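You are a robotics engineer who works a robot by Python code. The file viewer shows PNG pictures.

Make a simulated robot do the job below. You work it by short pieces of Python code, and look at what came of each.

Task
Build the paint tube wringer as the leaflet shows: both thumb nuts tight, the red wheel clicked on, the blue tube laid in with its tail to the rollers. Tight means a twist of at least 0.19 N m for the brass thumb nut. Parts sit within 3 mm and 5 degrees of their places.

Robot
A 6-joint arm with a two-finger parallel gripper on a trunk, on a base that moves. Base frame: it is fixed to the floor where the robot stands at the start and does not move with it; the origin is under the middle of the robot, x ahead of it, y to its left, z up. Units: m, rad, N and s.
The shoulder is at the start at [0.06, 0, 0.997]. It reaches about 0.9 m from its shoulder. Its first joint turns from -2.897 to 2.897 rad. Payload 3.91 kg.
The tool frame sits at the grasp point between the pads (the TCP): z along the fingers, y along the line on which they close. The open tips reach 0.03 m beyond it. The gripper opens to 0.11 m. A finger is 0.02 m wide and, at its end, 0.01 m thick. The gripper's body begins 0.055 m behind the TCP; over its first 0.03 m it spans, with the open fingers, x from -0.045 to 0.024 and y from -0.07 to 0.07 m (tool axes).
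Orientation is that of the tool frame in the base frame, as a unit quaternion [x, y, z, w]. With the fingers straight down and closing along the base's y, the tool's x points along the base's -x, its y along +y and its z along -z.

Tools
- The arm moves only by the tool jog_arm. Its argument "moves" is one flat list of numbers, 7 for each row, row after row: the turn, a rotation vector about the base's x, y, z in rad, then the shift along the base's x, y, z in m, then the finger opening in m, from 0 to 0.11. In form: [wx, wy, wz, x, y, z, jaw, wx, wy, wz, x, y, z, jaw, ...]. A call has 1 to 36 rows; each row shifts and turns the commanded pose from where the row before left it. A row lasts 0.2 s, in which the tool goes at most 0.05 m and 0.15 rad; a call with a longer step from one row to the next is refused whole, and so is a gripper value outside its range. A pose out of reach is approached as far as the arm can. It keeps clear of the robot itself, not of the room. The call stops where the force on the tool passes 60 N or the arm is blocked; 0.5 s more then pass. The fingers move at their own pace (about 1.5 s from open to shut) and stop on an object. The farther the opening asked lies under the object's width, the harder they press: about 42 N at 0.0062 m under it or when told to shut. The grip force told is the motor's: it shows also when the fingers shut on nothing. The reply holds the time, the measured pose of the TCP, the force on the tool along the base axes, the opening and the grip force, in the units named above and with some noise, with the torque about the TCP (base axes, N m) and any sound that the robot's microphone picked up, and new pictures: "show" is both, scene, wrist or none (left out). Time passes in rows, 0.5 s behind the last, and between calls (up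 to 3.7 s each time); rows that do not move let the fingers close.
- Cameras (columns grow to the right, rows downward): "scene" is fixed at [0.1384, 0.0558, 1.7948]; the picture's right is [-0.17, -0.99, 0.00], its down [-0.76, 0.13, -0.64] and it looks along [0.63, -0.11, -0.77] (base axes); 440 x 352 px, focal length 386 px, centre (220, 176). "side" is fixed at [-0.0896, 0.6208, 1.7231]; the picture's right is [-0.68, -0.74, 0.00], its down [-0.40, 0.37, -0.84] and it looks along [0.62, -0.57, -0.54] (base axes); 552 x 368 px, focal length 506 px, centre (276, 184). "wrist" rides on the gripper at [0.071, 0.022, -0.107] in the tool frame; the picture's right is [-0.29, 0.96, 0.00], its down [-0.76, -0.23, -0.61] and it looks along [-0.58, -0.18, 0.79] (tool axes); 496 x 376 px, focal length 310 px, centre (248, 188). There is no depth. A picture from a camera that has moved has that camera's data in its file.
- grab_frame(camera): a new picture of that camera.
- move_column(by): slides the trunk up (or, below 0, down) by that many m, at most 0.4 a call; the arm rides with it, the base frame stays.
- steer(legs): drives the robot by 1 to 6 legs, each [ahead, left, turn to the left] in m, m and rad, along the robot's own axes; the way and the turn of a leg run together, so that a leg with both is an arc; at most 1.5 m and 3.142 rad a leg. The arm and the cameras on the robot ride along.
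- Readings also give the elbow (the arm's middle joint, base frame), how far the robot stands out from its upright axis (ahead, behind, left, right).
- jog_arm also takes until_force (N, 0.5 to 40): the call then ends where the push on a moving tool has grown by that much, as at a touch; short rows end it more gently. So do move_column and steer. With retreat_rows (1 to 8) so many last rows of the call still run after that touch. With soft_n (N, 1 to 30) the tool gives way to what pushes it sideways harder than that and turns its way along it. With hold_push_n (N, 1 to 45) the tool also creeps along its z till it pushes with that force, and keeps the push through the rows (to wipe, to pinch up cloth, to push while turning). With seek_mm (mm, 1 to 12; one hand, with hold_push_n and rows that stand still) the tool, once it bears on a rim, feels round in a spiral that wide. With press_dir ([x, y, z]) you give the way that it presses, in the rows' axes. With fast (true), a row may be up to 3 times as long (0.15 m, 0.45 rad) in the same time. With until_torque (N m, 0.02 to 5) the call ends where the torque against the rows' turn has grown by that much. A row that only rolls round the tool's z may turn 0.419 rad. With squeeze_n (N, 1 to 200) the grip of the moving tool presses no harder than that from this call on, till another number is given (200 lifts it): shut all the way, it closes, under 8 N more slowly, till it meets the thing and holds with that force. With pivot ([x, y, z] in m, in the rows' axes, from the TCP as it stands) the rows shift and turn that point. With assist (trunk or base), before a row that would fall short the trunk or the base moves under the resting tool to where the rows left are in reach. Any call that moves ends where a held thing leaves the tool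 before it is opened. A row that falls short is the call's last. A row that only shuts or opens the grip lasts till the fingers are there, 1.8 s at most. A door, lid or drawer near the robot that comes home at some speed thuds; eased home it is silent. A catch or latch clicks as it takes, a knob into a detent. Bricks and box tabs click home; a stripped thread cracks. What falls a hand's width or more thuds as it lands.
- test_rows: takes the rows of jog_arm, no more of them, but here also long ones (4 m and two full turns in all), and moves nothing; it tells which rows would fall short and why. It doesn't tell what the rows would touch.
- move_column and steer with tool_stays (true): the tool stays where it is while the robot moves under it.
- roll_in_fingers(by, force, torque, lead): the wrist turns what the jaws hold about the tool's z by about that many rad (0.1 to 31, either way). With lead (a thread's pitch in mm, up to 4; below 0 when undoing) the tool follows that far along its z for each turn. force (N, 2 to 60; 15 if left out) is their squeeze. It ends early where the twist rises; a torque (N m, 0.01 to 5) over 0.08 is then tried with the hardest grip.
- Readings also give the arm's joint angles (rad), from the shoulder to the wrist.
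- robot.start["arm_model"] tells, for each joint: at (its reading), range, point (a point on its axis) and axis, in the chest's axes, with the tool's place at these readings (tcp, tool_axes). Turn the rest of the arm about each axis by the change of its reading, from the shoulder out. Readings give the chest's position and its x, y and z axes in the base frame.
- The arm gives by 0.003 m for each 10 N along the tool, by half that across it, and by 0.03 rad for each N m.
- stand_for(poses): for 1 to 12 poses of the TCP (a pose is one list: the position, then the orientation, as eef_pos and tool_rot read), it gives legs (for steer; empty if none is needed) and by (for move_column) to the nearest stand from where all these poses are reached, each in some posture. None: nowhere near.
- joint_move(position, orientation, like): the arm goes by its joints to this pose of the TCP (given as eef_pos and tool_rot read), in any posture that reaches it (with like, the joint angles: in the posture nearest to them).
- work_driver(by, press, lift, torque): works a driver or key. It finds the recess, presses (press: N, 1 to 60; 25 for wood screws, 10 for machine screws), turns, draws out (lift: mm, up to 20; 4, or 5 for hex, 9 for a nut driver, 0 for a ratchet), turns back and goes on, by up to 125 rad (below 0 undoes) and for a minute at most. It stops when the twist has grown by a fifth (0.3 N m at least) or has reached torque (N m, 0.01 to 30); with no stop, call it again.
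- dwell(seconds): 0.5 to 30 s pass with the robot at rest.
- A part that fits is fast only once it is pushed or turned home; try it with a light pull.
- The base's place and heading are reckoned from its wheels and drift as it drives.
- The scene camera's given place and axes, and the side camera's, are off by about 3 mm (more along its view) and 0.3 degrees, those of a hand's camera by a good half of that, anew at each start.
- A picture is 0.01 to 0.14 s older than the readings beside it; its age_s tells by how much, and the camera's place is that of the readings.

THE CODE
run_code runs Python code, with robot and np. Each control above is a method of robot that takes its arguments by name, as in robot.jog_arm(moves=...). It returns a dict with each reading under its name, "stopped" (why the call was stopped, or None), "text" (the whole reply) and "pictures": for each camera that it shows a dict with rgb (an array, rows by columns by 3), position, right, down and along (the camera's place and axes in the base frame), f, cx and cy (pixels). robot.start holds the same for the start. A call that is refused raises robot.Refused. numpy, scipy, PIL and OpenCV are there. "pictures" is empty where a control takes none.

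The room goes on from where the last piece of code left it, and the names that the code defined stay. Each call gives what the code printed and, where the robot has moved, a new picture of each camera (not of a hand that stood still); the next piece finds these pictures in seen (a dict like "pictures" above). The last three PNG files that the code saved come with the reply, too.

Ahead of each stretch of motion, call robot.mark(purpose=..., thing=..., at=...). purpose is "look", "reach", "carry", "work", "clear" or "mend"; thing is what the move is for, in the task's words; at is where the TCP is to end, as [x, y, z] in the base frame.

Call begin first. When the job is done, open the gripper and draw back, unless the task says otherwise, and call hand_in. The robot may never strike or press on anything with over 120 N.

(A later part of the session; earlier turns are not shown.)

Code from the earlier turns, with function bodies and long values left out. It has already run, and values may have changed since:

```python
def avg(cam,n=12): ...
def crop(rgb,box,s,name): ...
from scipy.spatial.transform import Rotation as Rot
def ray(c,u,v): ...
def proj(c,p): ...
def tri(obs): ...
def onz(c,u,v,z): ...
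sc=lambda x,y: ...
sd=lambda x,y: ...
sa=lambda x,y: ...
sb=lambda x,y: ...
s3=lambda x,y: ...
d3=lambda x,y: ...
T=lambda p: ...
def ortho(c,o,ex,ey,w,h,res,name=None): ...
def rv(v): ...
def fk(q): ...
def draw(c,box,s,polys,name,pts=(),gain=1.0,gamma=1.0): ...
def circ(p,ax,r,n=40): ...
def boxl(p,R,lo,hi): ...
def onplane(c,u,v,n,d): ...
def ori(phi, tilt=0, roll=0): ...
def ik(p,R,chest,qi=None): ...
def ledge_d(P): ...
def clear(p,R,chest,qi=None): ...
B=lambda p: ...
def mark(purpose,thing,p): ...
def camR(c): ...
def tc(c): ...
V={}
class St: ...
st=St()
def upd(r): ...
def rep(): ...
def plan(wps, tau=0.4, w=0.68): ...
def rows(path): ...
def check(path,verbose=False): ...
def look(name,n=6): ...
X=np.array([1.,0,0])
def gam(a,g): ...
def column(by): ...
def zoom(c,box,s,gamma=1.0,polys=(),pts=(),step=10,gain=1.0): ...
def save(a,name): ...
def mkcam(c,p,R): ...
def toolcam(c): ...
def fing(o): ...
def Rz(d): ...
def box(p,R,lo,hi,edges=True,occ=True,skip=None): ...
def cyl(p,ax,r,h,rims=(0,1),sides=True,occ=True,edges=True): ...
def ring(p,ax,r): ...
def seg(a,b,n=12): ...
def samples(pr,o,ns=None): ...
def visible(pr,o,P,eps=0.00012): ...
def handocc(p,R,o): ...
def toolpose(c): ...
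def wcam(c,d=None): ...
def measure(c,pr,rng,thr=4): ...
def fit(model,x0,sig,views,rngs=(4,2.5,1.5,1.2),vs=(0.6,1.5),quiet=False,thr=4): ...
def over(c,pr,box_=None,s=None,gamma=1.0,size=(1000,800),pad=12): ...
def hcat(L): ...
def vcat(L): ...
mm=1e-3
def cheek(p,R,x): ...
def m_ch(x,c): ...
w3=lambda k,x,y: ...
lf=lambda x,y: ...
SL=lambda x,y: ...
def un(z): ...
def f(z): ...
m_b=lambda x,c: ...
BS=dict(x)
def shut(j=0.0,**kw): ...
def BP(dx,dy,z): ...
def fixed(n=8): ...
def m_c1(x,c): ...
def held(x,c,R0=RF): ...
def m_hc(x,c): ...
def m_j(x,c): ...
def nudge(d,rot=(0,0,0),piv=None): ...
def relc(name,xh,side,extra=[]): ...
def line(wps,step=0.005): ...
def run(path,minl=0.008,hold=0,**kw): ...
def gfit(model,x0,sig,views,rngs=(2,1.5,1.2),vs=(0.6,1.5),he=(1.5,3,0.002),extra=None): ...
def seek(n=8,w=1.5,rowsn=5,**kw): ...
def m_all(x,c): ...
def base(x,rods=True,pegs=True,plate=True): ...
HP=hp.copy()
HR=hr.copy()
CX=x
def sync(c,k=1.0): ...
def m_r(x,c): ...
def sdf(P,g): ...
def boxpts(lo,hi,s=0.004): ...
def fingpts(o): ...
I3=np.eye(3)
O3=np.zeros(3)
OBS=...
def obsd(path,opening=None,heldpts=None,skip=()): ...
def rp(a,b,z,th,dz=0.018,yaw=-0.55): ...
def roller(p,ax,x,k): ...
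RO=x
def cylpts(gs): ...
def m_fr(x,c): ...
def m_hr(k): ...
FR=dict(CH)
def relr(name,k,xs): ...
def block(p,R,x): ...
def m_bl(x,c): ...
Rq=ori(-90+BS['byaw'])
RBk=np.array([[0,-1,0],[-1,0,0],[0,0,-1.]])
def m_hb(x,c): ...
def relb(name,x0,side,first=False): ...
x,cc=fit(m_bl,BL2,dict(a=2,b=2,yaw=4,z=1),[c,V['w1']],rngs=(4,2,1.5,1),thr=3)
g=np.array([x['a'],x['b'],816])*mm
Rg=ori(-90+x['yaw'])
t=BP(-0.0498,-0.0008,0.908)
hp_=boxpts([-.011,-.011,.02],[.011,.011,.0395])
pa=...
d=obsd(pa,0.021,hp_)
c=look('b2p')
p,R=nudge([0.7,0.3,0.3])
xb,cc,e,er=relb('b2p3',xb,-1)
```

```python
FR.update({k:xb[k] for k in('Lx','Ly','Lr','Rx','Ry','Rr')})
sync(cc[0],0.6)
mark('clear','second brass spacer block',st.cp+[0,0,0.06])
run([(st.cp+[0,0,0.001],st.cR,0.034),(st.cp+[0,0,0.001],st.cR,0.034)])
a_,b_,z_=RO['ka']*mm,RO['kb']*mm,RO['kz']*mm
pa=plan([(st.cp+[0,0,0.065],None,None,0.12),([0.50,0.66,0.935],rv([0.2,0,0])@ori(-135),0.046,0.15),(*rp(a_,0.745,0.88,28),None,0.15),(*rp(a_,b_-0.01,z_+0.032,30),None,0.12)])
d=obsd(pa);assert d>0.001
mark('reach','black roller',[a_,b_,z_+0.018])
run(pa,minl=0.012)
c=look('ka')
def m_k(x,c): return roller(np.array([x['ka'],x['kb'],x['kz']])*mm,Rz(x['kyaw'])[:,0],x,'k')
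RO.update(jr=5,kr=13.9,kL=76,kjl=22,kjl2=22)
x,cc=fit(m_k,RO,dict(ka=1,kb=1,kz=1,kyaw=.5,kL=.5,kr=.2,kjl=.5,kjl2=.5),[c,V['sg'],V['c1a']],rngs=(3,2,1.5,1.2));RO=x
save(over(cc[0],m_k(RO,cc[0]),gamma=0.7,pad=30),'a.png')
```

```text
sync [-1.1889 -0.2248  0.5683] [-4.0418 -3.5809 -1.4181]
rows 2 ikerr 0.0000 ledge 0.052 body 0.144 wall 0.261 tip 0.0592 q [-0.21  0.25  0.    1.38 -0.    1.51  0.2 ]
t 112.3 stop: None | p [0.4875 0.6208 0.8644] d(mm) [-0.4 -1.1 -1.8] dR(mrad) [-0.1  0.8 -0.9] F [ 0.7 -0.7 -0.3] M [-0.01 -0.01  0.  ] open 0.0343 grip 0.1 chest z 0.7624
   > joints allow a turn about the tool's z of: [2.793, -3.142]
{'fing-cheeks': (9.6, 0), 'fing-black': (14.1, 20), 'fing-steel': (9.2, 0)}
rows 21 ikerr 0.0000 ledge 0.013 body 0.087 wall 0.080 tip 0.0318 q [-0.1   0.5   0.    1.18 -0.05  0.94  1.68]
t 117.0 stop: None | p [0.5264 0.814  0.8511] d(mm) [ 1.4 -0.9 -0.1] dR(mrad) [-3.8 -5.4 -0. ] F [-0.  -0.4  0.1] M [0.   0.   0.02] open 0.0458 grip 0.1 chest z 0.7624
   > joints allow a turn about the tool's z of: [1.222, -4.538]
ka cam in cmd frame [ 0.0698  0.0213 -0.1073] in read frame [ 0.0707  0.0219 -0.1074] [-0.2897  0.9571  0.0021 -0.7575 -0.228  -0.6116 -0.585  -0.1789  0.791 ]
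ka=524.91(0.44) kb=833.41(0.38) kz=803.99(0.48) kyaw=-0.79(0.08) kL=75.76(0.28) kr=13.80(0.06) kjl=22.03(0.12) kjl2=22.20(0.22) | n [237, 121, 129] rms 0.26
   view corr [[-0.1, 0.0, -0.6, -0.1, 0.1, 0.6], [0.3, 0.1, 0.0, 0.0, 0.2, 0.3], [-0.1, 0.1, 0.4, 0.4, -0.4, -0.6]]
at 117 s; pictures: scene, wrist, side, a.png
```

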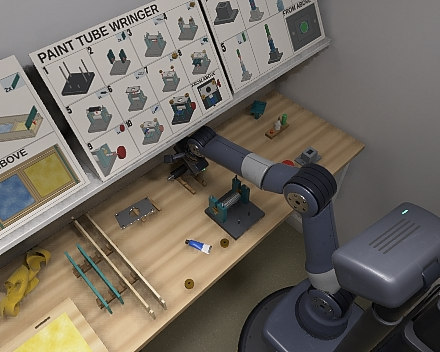

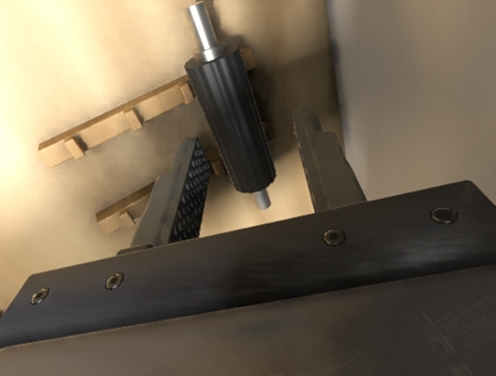

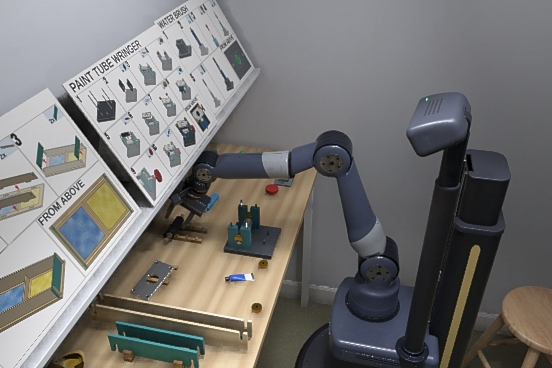

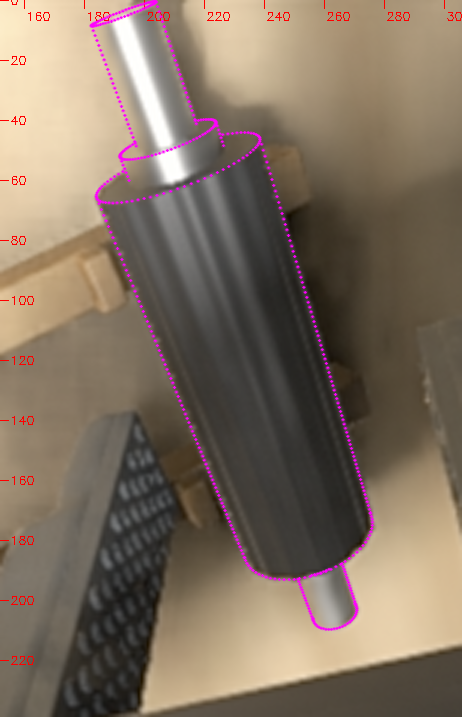

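```python
sync(cc[0],0.6)
a_,b_,z_=RO['ka']*mm-0.0005,RO['kb']*mm-0.0007,0.8035
pa=plan([(*rp(a_,b_-0.002,z_+0.01,20,yaw=-.65),None,0.1),(*rp(a_,b_,z_+0.002,10,yaw=-.65),None,0.05),(*rp(a_,b_,z_,0,yaw=-.65),None,0.05)],w=0.5)
d=obsd(pa);assert d>0.003
run(pa,minl=0.012)
shut(0.0)
assert 0.024<st.r['opening']<0.030
hp_=cylpts(roller(np.array([0,0,0.018]),-X,RO,'k'))
t=BP(0,-0.0003,0.878)
pa=plan([(*rp(a_,b_,z_+0.007,5),None,0.03),(*rp(a_,b_-0.01,z_+0.014,18),None,0.08),(*rp(a_,0.775,z_+0.028,28),None,0.12),(*rp(a_+0.004,0.735,0.87,28),None,0.12),(*rp(t[0],0.68,0.906,15),None,0.12),(*rp(t[0],t[1],0.906,0),None,0.1),(*rp(*t,0),None,0.05)],w=0.5)
OBS.pop('black')
d=obsd(pa[2:],0.028,hp_);assert d>0.003
mark('carry','black roller',BP(0,0,0.866))
run(pa,minl=0.01,hold=1)
c=look('kp')
xs=dict(FR,hx=0,hy=0.1,hz=18,rx=0,ry=0.7,rz=0,**{k:RO[k] for k in('kL','kr','kjl','kjl2')})
xs,cc=fit(lambda x,c:roller(held(x,c)[0],-held(x,c)[1][:,0],x,'k'),xs,dict(hx=1.5,hy=.3,hz=1,ry=.5,rz=.3),[c],rngs=(5,3,1.5,1.2))
xs,cc=relr('kp','k',xs)
```

```text
sync [ 1.4387 -0.6303  0.1327] [-3.6513 -3.814   0.2927]
{'fing-black': (7.2, 7), 'fing-rack': (6.2, 7)}
rows 8 ikerr 0.0000 ledge 0.020 body 0.083 wall 0.025 tip 0.0118 q [-0.08  0.88  0.    0.57  0.    1.69  1.65]
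t 119.0 stop: None | p [0.5242 0.833  0.8202] d(mm) [-0.3  0.3 -1.3] dR(mrad) [ 0.9 -1.8  3.4] F [-0.3 -0.8 -0.3] M [-0.   -0.02 -0.04] open 0.0458 grip 0.1 chest z 0.7624
   > joints allow a turn about the tool's z of: [1.222, -4.538]
t 119.7 stop: None | p [0.524  0.8328 0.8203] d(mm) [-0.4  0.1 -1.2] dR(mrad) [0.  0.  3.4] F [ 0.1 -1.3  0.7] M [-0.04 -0.01  0.01] open 0.0267 grip 42.4 chest z 0.7624
   > mean force: [-0.97, -0.32, 0.12]
   > joints allow a turn about the tool's z of: [1.222, -4.538]
{'fing-rack': (8.3, 0), 'held-base': (11.9, 11), 'held-cheeks': (5.2, 16), 'held-rack': (6.6, 0)}
rows 19 ikerr 0.0000 ledge 0.017 body 0.087 wall 0.026 tip 0.0157 q [-0.08  0.22  0.    1.33  0.    1.59  1.64]
t 124.1 stop: None | p [0.5368 0.6221 0.8954] d(mm) [-0.9  0.2 -0.6] dR(mrad) [ 0.9 -1.8  1.6] F [ 1.1 -0.6 -1.9] M [0.03 0.01 0.01] open 0.0267 grip 41.6 chest z 0.7624
   > joints allow a turn about the tool's z of: [1.222, -4.538]
kp cam in cmd frame [ 0.0728  0.0222 -0.1052] in read frame [ 0.0717  0.0222 -0.1059] [-0.2891  0.9573 -0.0018 -0.7596 -0.2305 -0.6082 -0.5826 -0.1745  0.7938]
hx=-1.07(0.05) hy=0.21(0.08) hz=17.17(0.27) ry=0.58(0.21) rz=0.16(0.09) | n [183] rms 0.21
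   view corr [[0.0, -0.0, -0.0, 0.0, 0.0, -0.0]]
kp cam in cmd frame [ 0.0728  0.0222 -0.1052] in read frame [ 0.0717  0.0222 -0.1059] [-0.2891  0.9573 -0.0018 -0.7596 -0.2305 -0.6082 -0.5826 -0.1745  0.7938]
Lx=0.01(0.07) Ly=-0.92(0.10) Lr=0.20(0.08) hx=-1.07(0.04) hy=0.21(0.05) hz=17.15(0.19) ry=0.60(0.19) rz=0.17(0.06) | n [651] rms 0.26
   view corr [[0.1, -0.5, -0.0, -0.0, -0.7, 0.1]]
roller - centre [-0.0397  0.4977 84.8955] axis [ 0.9999 -0.005   0.0118] -0.2864639266086631 left gap 0.6691389750114993
at 124 s; pictures: scene, wrist, side, a.png
```

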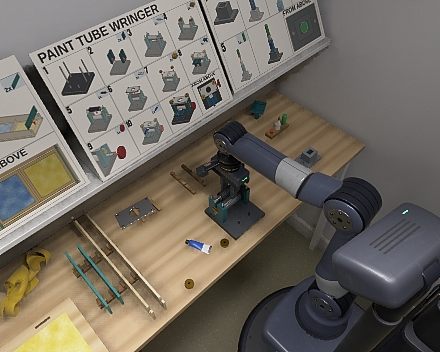

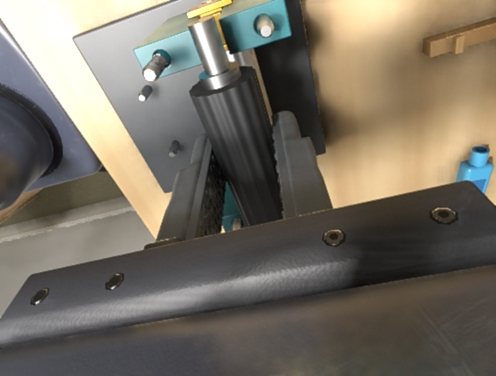

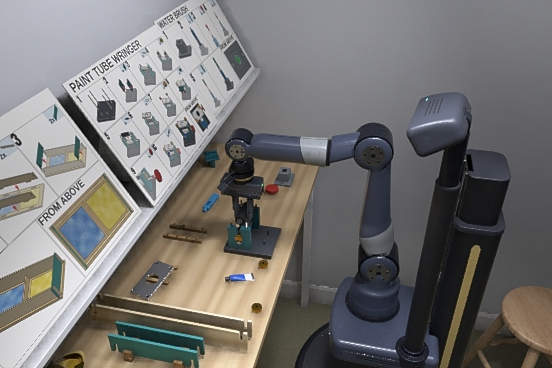

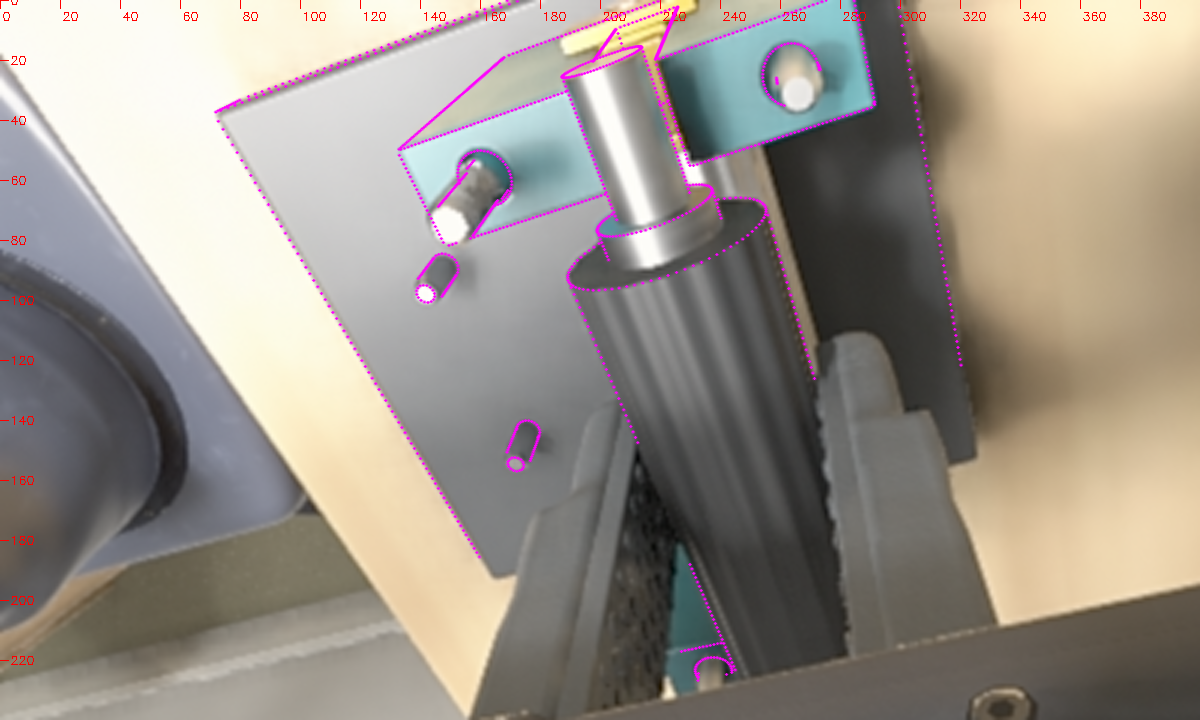

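```python
p,R=nudge([-0.05,-0.75,-2],[0,0.2,0.3],[-1,0,17.2])
run(line([(p,R),(p-[0,0,0.003],R),(p-[0,0,0.033],R)]),until_force=5)
xs,cc=relr('kp2','k',xs)
```

```text
rows 9 ikerr 0.0000 ledge 0.053 body 0.139 wall 0.237 tip 0.0540 q [-0.08  0.23  0.    1.42  0.    1.49  1.64]
t 125.5 stop: stopped in row 5: the force on the tool changed by as much as was asked; the commanded pose now lies on the row's line, as far along as the tool got | p [0.5378 0.6207 0.8883] d(mm) [ 0.1 -0.4 -0. ] dR(mrad) [ 0.9 -5.3 -3.6] F [ 0.5  0.7 -2. ] M [0.01 0.01 0.01] open 0.0267 grip 41.9 chest z 0.7623
   > joints allow a turn about the tool's z of: [1.222, -4.538]
   > stopped in row 5: the force on the tool changed by as much as was asked; the commanded pose now lies on the row's line, as far along as the tool got
kp2 cam in cmd frame [ 0.0705  0.0226 -0.1058] in read frame [ 0.0702  0.0229 -0.1061] [-0.2933  0.956  -0.0026 -0.7563 -0.2337 -0.6111 -0.5848 -0.1773  0.7916]
Lx=0.01(0.08) Ly=-1.15(0.11) Lr=0.21(0.07) hx=-1.06(0.05) hy=0.19(0.05) hz=17.19(0.19) ry=0.99(0.19) rz=0.31(0.06) | n [662] rms 0.26
   view corr [[-0.2, -0.4, -0.7, 0.6, -0.5, -0.2]]
roller - centre [ 1.414  -0.4732 77.1707] axis [ 0.9998 -0.0025  0.0186] -0.14538709858305596 left gap 2.119599119023235
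at 126 s; pictures: scene, wrist, side, a.png
```

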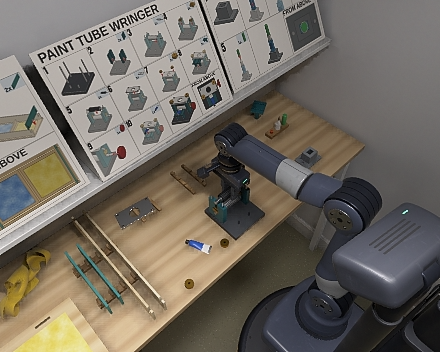

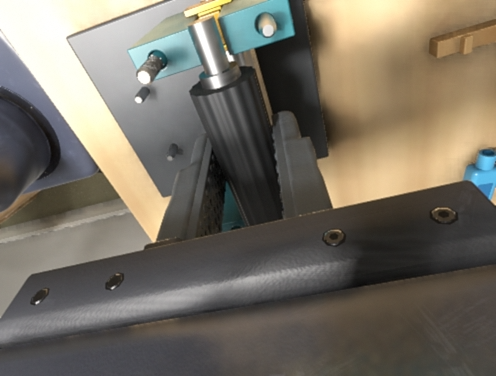

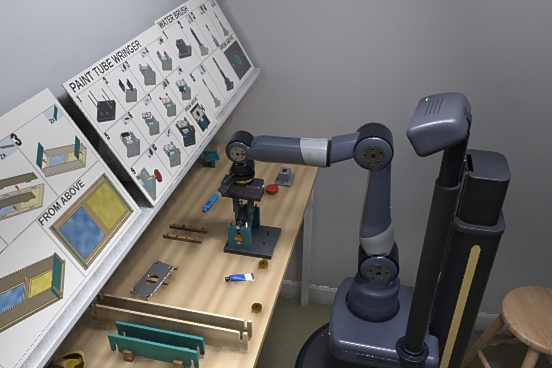

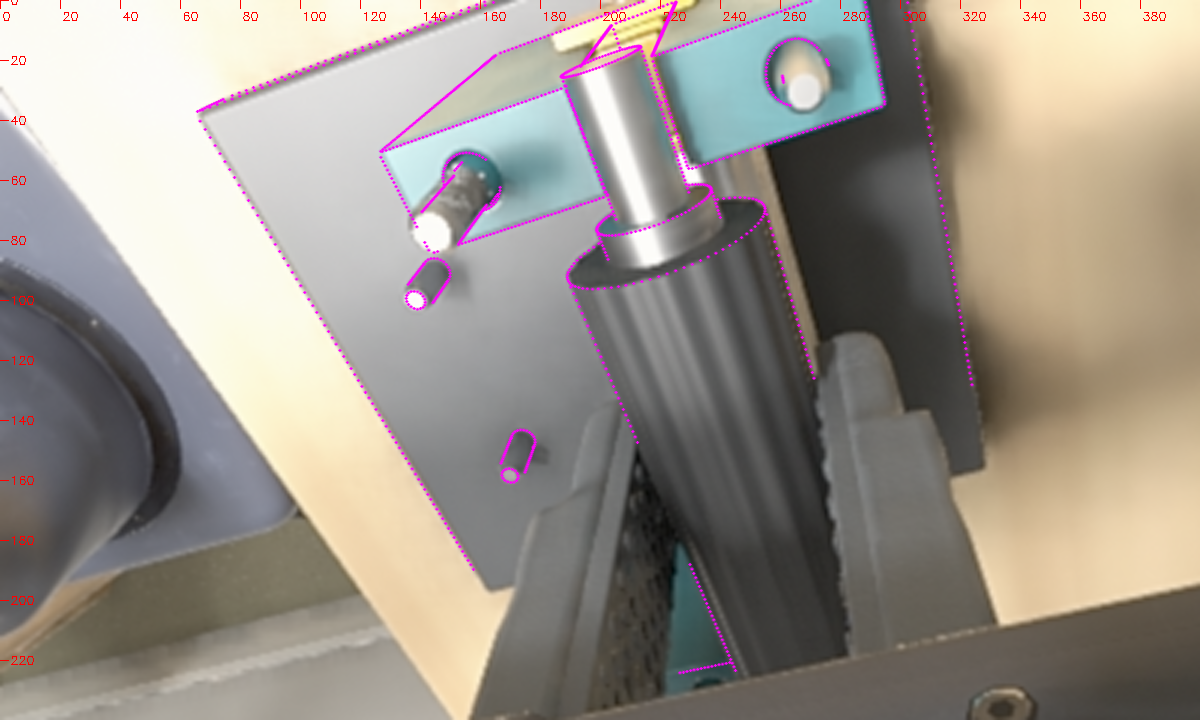

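```python
p,R=nudge([-1.2,0.1,0.6])
run(line([(p,R),(p-[0,0,0.002],R),(p-[0,0,0.027],R)]),until_force=5)
xs,cc=relr('kp3','k',xs)
```

```text
rows 8 ikerr 0.0000 ledge 0.054 body 0.140 wall 0.237 tip 0.0549 q [-0.08  0.23  0.    1.42  0.    1.49  1.64]
t 128.0 stop: stopped in row 8: the force on the tool changed by as much as was asked; the commanded pose now lies on the row's line, as far along as the tool got | p [0.5358 0.6213 0.864 ] d(mm) [-0.7  0.1 -0. ] dR(mrad) [ 3.5 -1.6 -3.6] F [-0.1 -0.2  1.3] M [0.02 0.1  0.  ] open 0.0267 grip 42.3 chest z 0.7624
   > joints allow a turn about the tool's z of: [1.222, -4.538]
   > stopped in row 8: the force on the tool changed by as much as was asked; the commanded pose now lies on the row's line, as far along as the tool got
kp3 cam in cmd frame [ 0.0723  0.0223 -0.1068] in read frame [ 0.0715  0.0223 -0.1069] [-0.2947  0.9556 -0.0033 -0.757  -0.2355 -0.6094 -0.5831 -0.1771  0.7928]
Lx=-0.16(0.06) Ly=-0.97(0.08) Lr=0.13(0.06) hx=-0.86(0.05) hy=0.20(0.06) hz=17.26(0.22) ry=0.67(0.22) rz=0.21(0.07) | n [656] rms 0.25
   view corr [[0.4, -0.4, -0.0, -0.7, 0.2, -0.7]]
roller - centre [-0.868  -0.2009 53.9871] axis [ 0.9999 -0.0054  0.0094] -0.3110465061055851 left gap 0.00875338010451543
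at 128 s; pictures: scene, wrist, side, a.png
```

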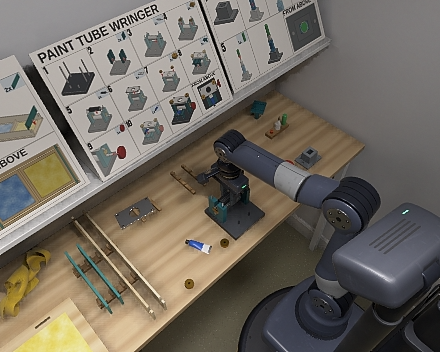

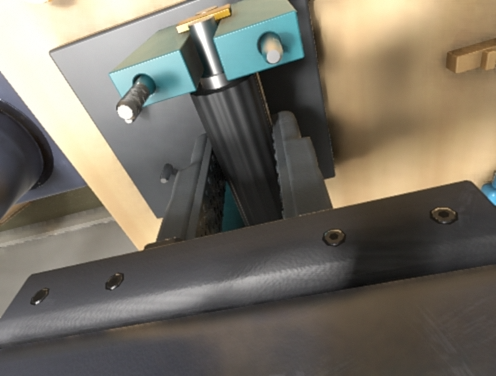

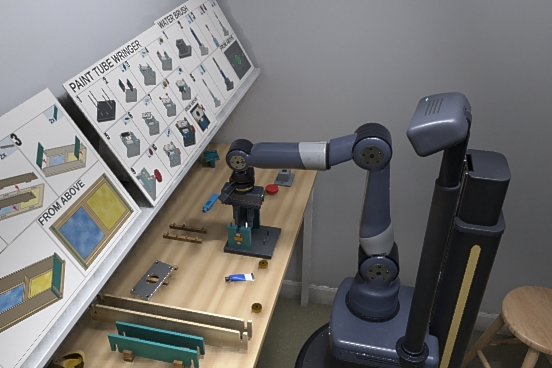

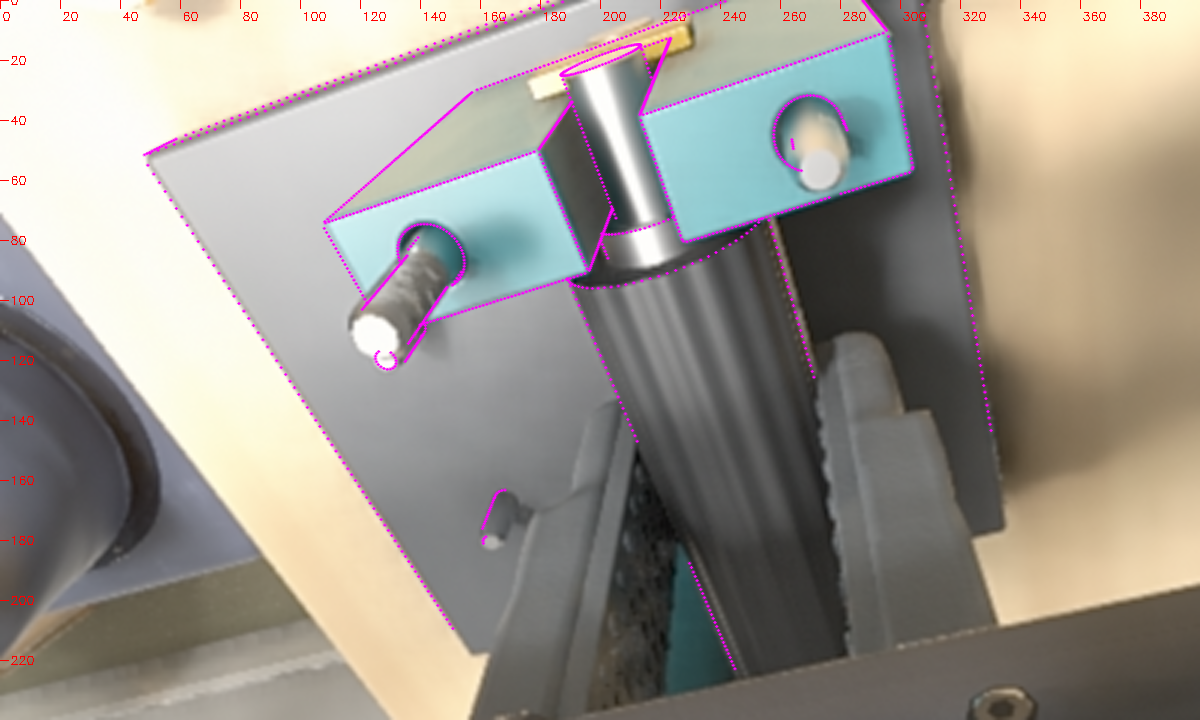

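```python
FR.update({k:xs[k] for k in('Lx','Ly','Lr')});cK=cc[0]
OBS['black']=roller(BP(-0.0008,-0.0002,BS['bz']*mm+0.0545),Rz(BS['byaw'])[:,0],RO,'k')
def plate(p,R,x):
    # p: centre of the top face
    l,w,t=x['pl']*mm,x['pw']*mm,x['pt']*mm
    return [box(p,R,[-l/2,-w/2,-t],[l/2,w/2,0]),ring(p,R[:,2],x['pc']*mm)]+[ring(p+R@[sx*x['rs']/2*mm,sy*x['hs']/2*mm,0],R[:,2],x['phr']*mm) for sx in(-1,1) for sy in(-1,1)]
def ppose(x): return np.array([x['a'],x['b'],x['z']])*mm,Rz(x['yaw'])@rv(np.radians([x['tx'],x['ty'],0]))
def m_pl(x,c):
    L=plate(*ppose(x),x)
    if c.get('name') in('c2hi','c2','drop','c1a'): L+=[dict(g,edges=False) for g in m_c1(CX,c)]
    return L
PL=dict(a=314.5,b=811,z=794,yaw=-12,tx=0,ty=-8,pl=116,pw=60,pt=6,pc=16,phr=3.7,rs=100,hs=44)
sgP=dict(a=3,b=3,z=2,yaw=2,tx=1,ty=2,pl=.7,pw=.7,pt=1,pc=.5,phr=.3)
vs_=[V[k] for k in('c2hi','c2','drop','c1a')]
x,cc=fit(m_pl,PL,sgP,vs_,rngs=(4,3,2,1.5,1.2));PL=x
ov=[over(c,m_pl(x,c),size=(740,640),gamma=0.9,pad=25) for c in cc];save(vcat([hcat(ov[:2]),hcat(ov[2:])]),'a.png')
```

```text
a=313.79(0.49) b=811.89(0.61) z=793.88(0.68) yaw=-14.12(0.16) tx=0.40(0.26) ty=-9.38(0.17) pl=115.30(0.30) pw=59.10(0.35) pt=8.66(0.14) pc=16.98(0.14) phr=3.34(0.12) | n [106, 41, 72, 211] rms 0.24
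   view corr [[0.0, 0.3, 0.1, 0.8, 0.0, -0.3], [0.0, 0.2, 0.3, 0.7, -0.2, 0.1], [0.1, -0.0, 0.0, 0.4, 0.1, -0.9], [-0.2, -0.6, -0.3, -0.9, -0.0, 0.9]]
at 128 s; pictures: a.png
```

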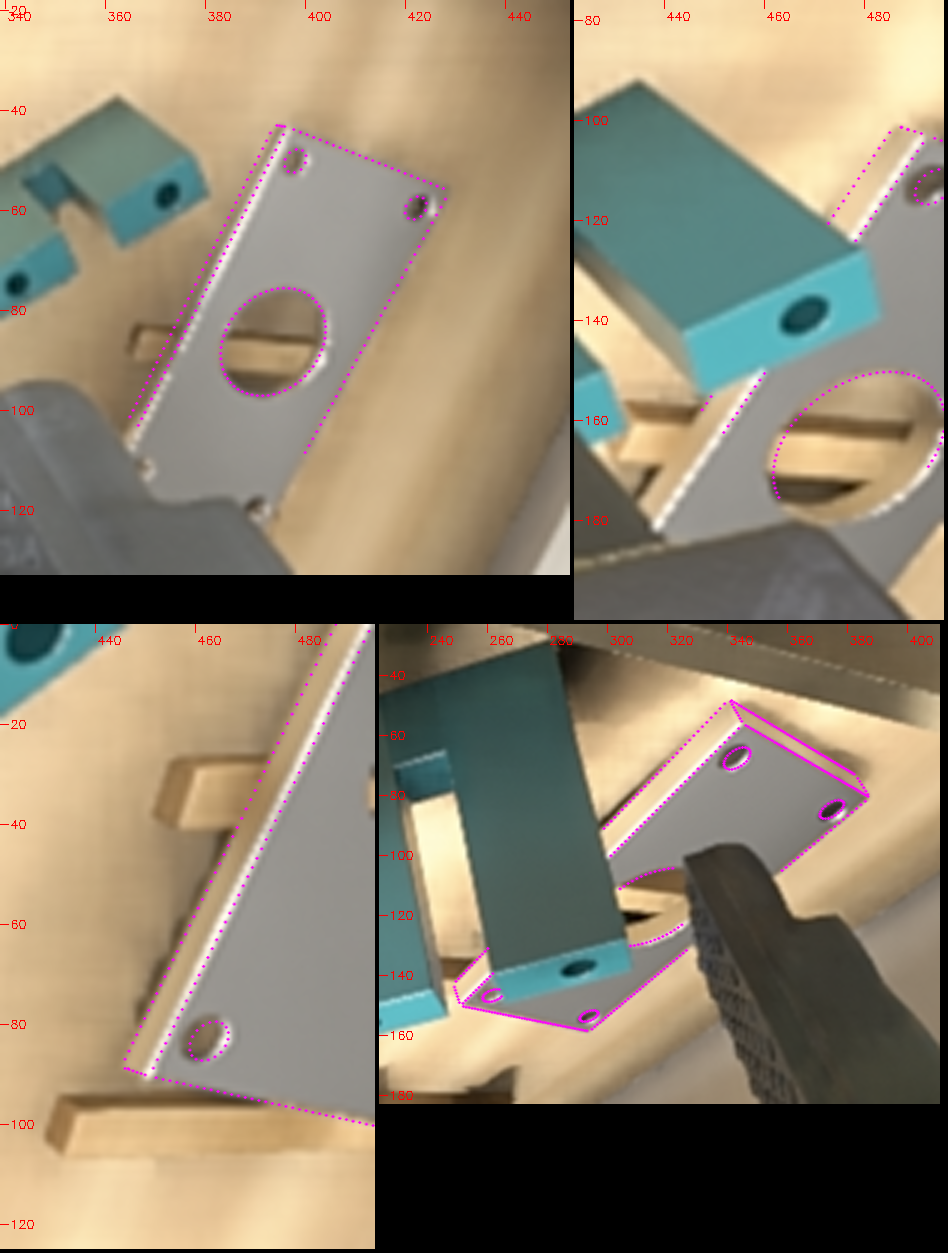

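```python
tcam=lambda c:mkcam(c,HP,HR)
A=[zoom(tcam(V[k]),b,9,0.8,fing(V[k]['open'])) for k,b in(('b2a',(170,120,240,190)),('b2a',(260,95,330,165)),('w1',(100,140,170,210)),('w1',(345,75,415,145)))]
save(vcat([hcat(A[:2]),hcat(A[2:])]),'a.png')
def m_st(x,c): return m_pl(x,c)+[box(np.array([x[k+'a'],x[k+'b'],777])*mm,Rz(-0.5),np.array([-x['stw']/2,0,0])*mm,np.array([x['stw']/2,x['stl'],x['sth']])*mm) for k in('s1','s2')]
x,cc=fit(m_st,dict(PL,s1a=318.5,s1b=765,s2a=377,s2b=765,stw=9,stl=70,sth=10),dict(s1a=2,s1b=3,s2a=2,s2b=3,stw=1,sth=1.5),vs_,rngs=(4,3,2,1.5,1.2));STK=x
a,b=fixed()
ov=[over(c,m_st(x,c),size=(740,640),gamma=0.9,pad=10) for c in [cc[0],cc[2],cc[3],a]];save(vcat([hcat(ov[:2]),hcat(ov[2:])]),'b.png')
```

```text
s1a=319.53(0.20) s1b=764.36(0.34) s2a=379.97(0.22) s2b=763.91(0.45) stw=9.82(0.18) sth=9.21(0.34) | n [117, 41, 145, 225] rms 0.22
   view corr [[-0.0, 0.3, 0.1, 0.8, 0.2, -0.3], [0.0, 0.2, 0.2, 0.7, -0.2, 0.1], [0.3, 0.0, -0.1, 0.3, 0.0, -1.0], [-0.1, -0.5, -0.4, -0.6, 0.2, 0.8]]
at 128 s; pictures: a.png, b.png
```

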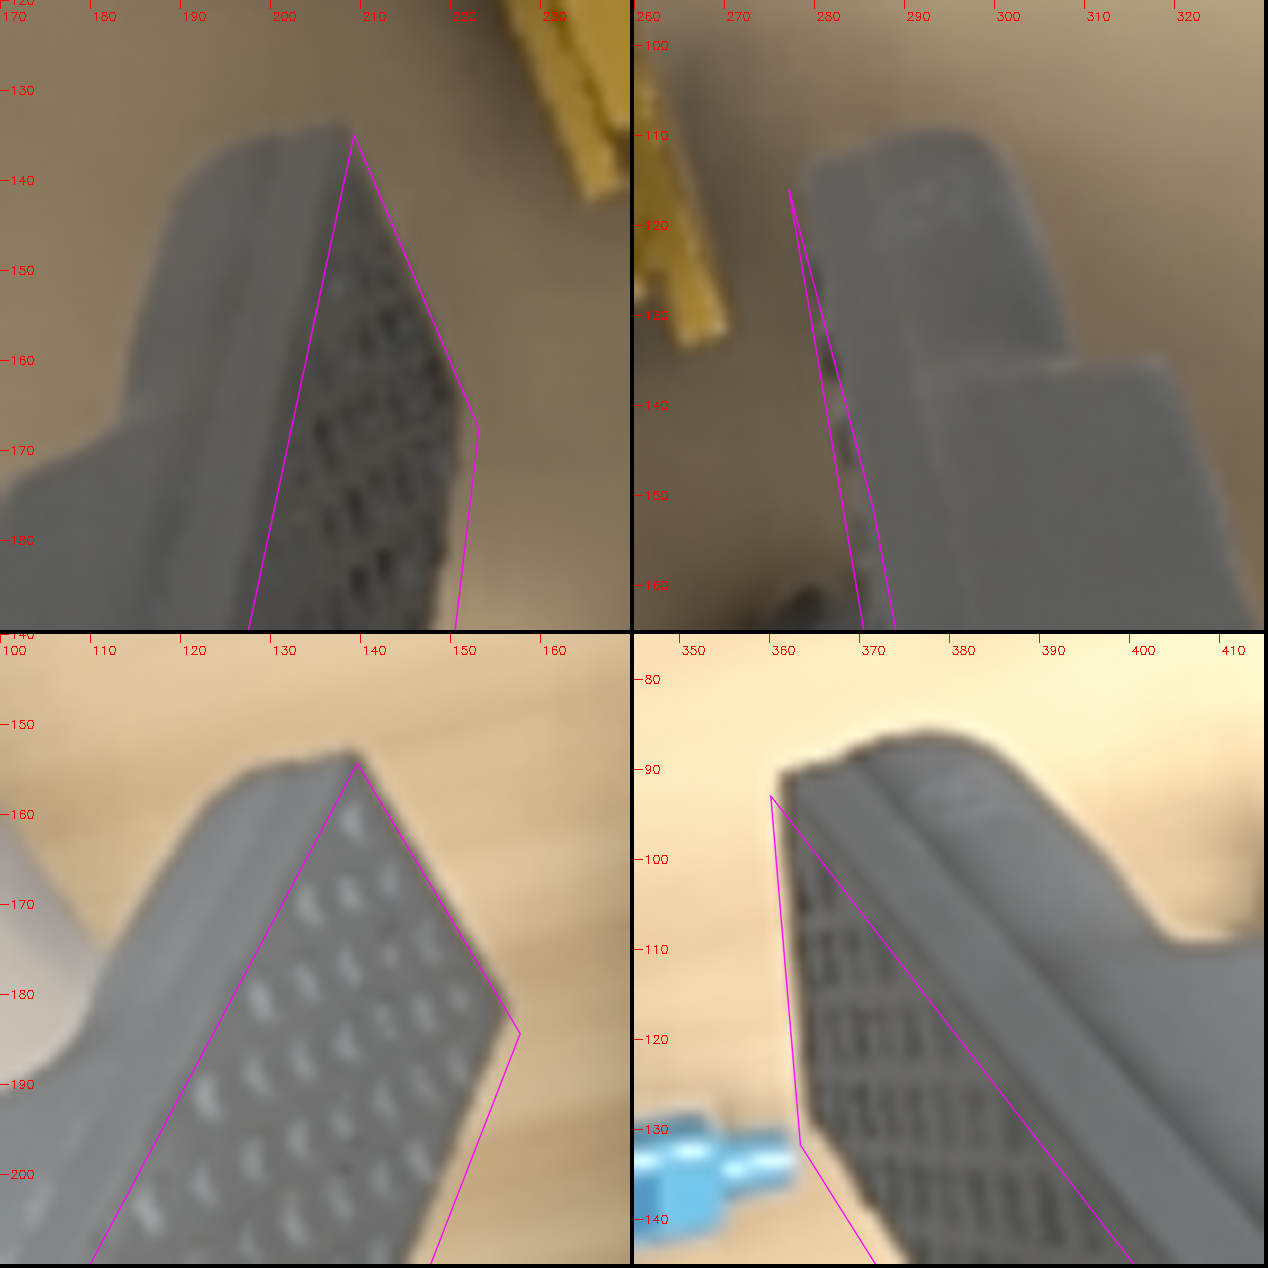

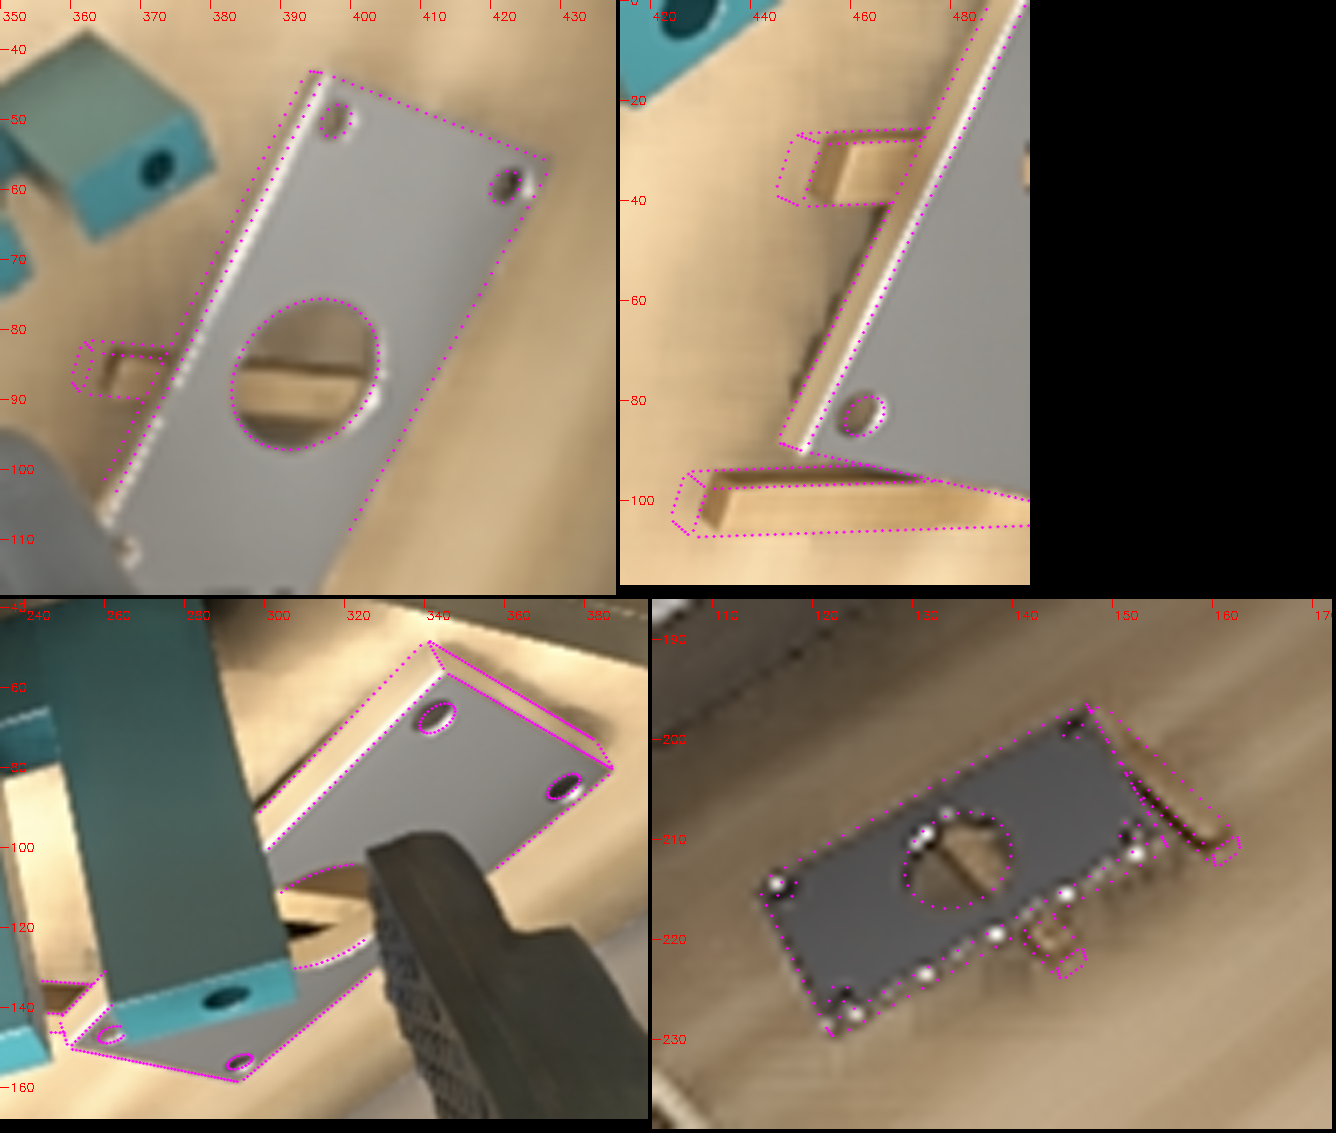

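```python
def fingpts(o):
    F=np.vstack([boxpts([-.01,0,.011],[.01,.01,.032],.003),boxpts([-.01,0,-.055],[.01,.017,.011],.003)])+[0,o/2,0]
    return np.vstack([F,F*[1,-1,1]])
OBS['plate']=plate(*ppose(PL),PL);OBS['sticks']=[box(O3,I3,[a-.005,.769,.777],[a+.005,.838,.787]) for a in(.3195,.380)]
sync(cK,0.6)
pp,Rpl=ppose(PL);phP=180+PL['yaw'];Rg=ori(phP,5)
tipc=pp+Rpl@[-0.004,0,-0.009];g=tipc-0.032*Rg[:,2];print(g)
mark('clear','black roller',st.cp+[0,0,0.07])
shut(0.044)
RB=rv([np.radians(14),0,0])@ori(phP,12)
pa=plan([(st.cp+[0,0,0.07],None,None,0.12),([0.42,0.65,0.915],rv([0.3,0,0])@ori(175,8),0.07,0.18),([0.35,0.73,0.852],rv([0.36,0,0])@ori(170,12),0.076,0.15),(g+[0.005,-0.008,0.023],RB,None,0.1)])
d=obsd(pa);assert d>0.003
mark('reach','top plate',g)
run(pa,minl=0.012)
c=look('pa')
x,cc=fit(m_pl,PL,sgP,[c]+vs_,rngs=(3,2,1.5,1.2));PL=x
save(over(cc[0],m_pl(x,cc[0]),size=(1200,1200),gamma=0.8,pad=20),'a.png')
```

```text
sync [-0.5033  0.5243  0.4276] [ 2.3622 -1.3341 -4.7464]
[0.3141 0.8119 0.8162]
t 128.9 stop: None | p [0.5362 0.621  0.8647] d(mm) [ 0.  -0.5  0.4] dR(mrad) [1.2 0.9 3.7] F [-0.7  0.4  0.2] M [-0.02 -0.01  0.  ] open 0.0437 grip 0.1 chest z 0.7624
   > mean force: [0.2, 0.35, 0.36]
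   > joints allow a turn about the tool's z of: [1.222, -4.538]
{'fing-base': (9.1, 5), 'fing-black': (7.8, 0), 'fing-plate': (6.6, 16), 'fing-sticks': (9.6, 16)}
rows 17 ikerr 0.0000 ledge 0.017 body 0.091 wall 0.070 tip 0.0203 q [-0.39  0.71  0.    0.86  0.09  1.23  2.15]
t 132.8 stop: None | p [0.3193 0.8036 0.8386] d(mm) [ 0.2 -0.3 -0.6] dR(mrad) [-1.9  1.2  5.7] F [ 0.  -0.1 -0.7] M [-0.02  0.04 -0.03] open 0.0768 grip 0.1 chest z 0.7624
   > joints allow a turn about the tool's z of: [0.873, -5.061]
pa cam in cmd frame [ 0.0709  0.0209 -0.1075] in read frame [ 0.0715  0.0211 -0.1079] [-0.2848  0.9587  0.0024 -0.761  -0.2247 -0.6086 -0.583  -0.1751  0.7935]
a=312.87(0.34) b=810.67(0.38) z=795.26(0.42) yaw=-13.42(0.08) tx=1.06(0.17) ty=-9.00(0.12) pl=115.06(0.13) pw=57.73(0.11) pt=8.78(0.13) pc=17.03(0.06) phr=3.74(0.04) | n [206, 109, 43, 75, 218] rms 0.23
   view corr [[0.2, -0.0, -0.4, 0.1, 0.6, -1.7], [-0.1, 0.2, 0.0, 0.4, 0.3, 0.1], [-0.0, 0.3, 0.2, 0.7, -0.3, 0.5], [0.0, 0.2, 0.0, 0.4, -0.0, -0.2], [-0.0, -0.7, 0.0, -0.6, -0.5, 1.4]]
at 133 s; pictures: scene, wrist, side, a.png
```

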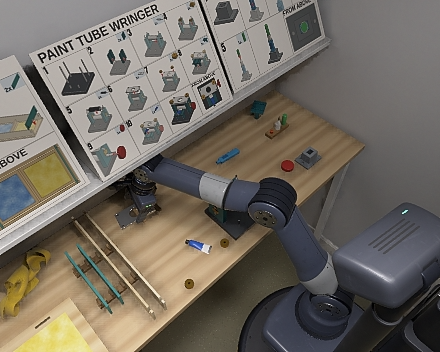

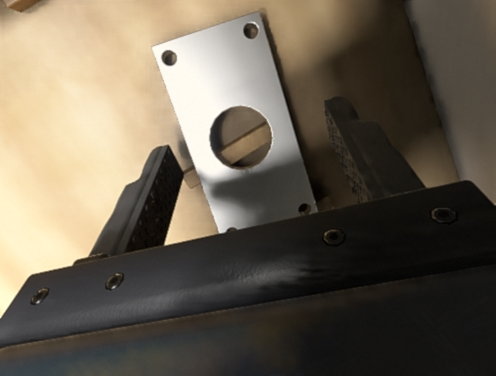

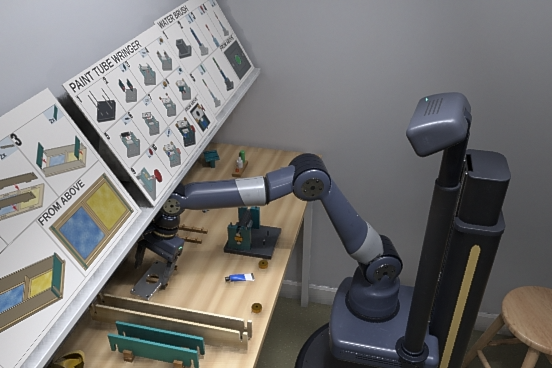

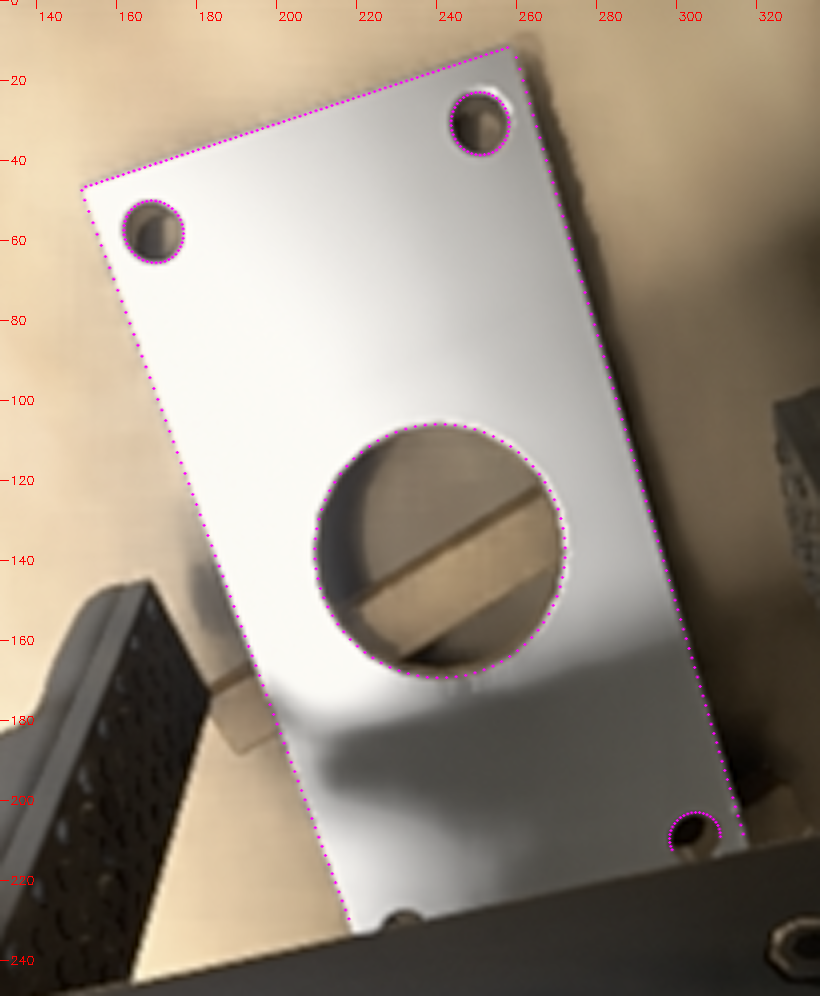

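```python
sync(cc[0],0.6)
pp,Rpl=ppose(PL);OBS['plate']=plate(pp,Rpl,PL);phP=180+PL['yaw'];Rg=rv(Rz(PL['yaw'])[:,0]*np.radians(0.4))@ori(phP,5)
tipc=pp+Rpl@[-0.005,0,-0.0105];g=tipc-0.032*Rg[:,2];print(g)
pa=plan([(g+[0.001,-0.001,0.008],rv([0.05,0,0])@Rg,0.072,0.05),(g,Rg,None,0.03)],w=0.4)
d=obsd(pa);assert d>0.001
run(pa,minl=0.012)
c=look('pg')
x,cc=fit(m_pl,PL,{},[c],rngs=(4,2,1.5,1.2),vs=(1,2))
p,R=cc[0]['tp'];e=R.T@(pp-p);print('plate in tool',e,np.degrees(Rot.from_matrix(R.T@Rpl@np.diag([-1,1,-1.])).as_rotvec()))
save(over(cc[0],m_pl(x,cc[0]),size=(1000,900),gamma=0.8,pad=40),'a.png')
assert abs(e[1])<0.003 and st.F[2]<3
shut(0.0)
```

```text
sync [ 0.6128 -0.1577 -0.0642] [-1.2692  1.1142  4.3759]
[0.3124 0.8108 0.816 ]
{'fing-plate': (5.6, 0), 'fing-sticks': (2.8, 4)}
rows 7 ikerr 0.0000 ledge 0.018 body 0.090 wall 0.045 tip 0.0079 q [-0.4   0.95  0.    0.46  0.07  1.67  2.2 ]
t 134.7 stop: None | p [0.3109 0.81   0.8151] d(mm) [-1.4 -0.8 -0.9] dR(mrad) [-0.5 -2.2  4.9] F [ 0.6  0.5 -0.2] M [0.02 0.01 0.03] open 0.0728 grip 0.2 chest z 0.761
   > joints allow a turn about the tool's z of: [0.698, -5.061]
pg cam in cmd frame [ 0.0716  0.021  -0.1067] in read frame [ 0.0701  0.0224 -0.1079] [-0.289   0.9574  0.0004 -0.7579 -0.2284 -0.6111 -0.5849 -0.1769  0.7915]
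 | n [199] rms 0.26
   view corr [[0.2, 0.7, 0.4, -0.8, -0.1, -1.9]]
plate in tool [-0.0029 -0.0005  0.021 ] [ -0.7444 -13.853    0.0259]
t 135.8 stop: None | p [0.3123 0.812  0.8161] d(mm) [-0.1  1.2  0.1] dR(mrad) [ 2.  -3.3  2. ] F [-0.1  5.5 -0.7] M [-0.05  0.03  0.02] open 0.0571 grip 42.0 chest z 0.761
   > mean force: [2.19, 1.58, -0.11]
   > joints allow a turn about the tool's z of: [0.698, -5.061]
at 136 s; pictures: scene, wrist, side, a.png
```

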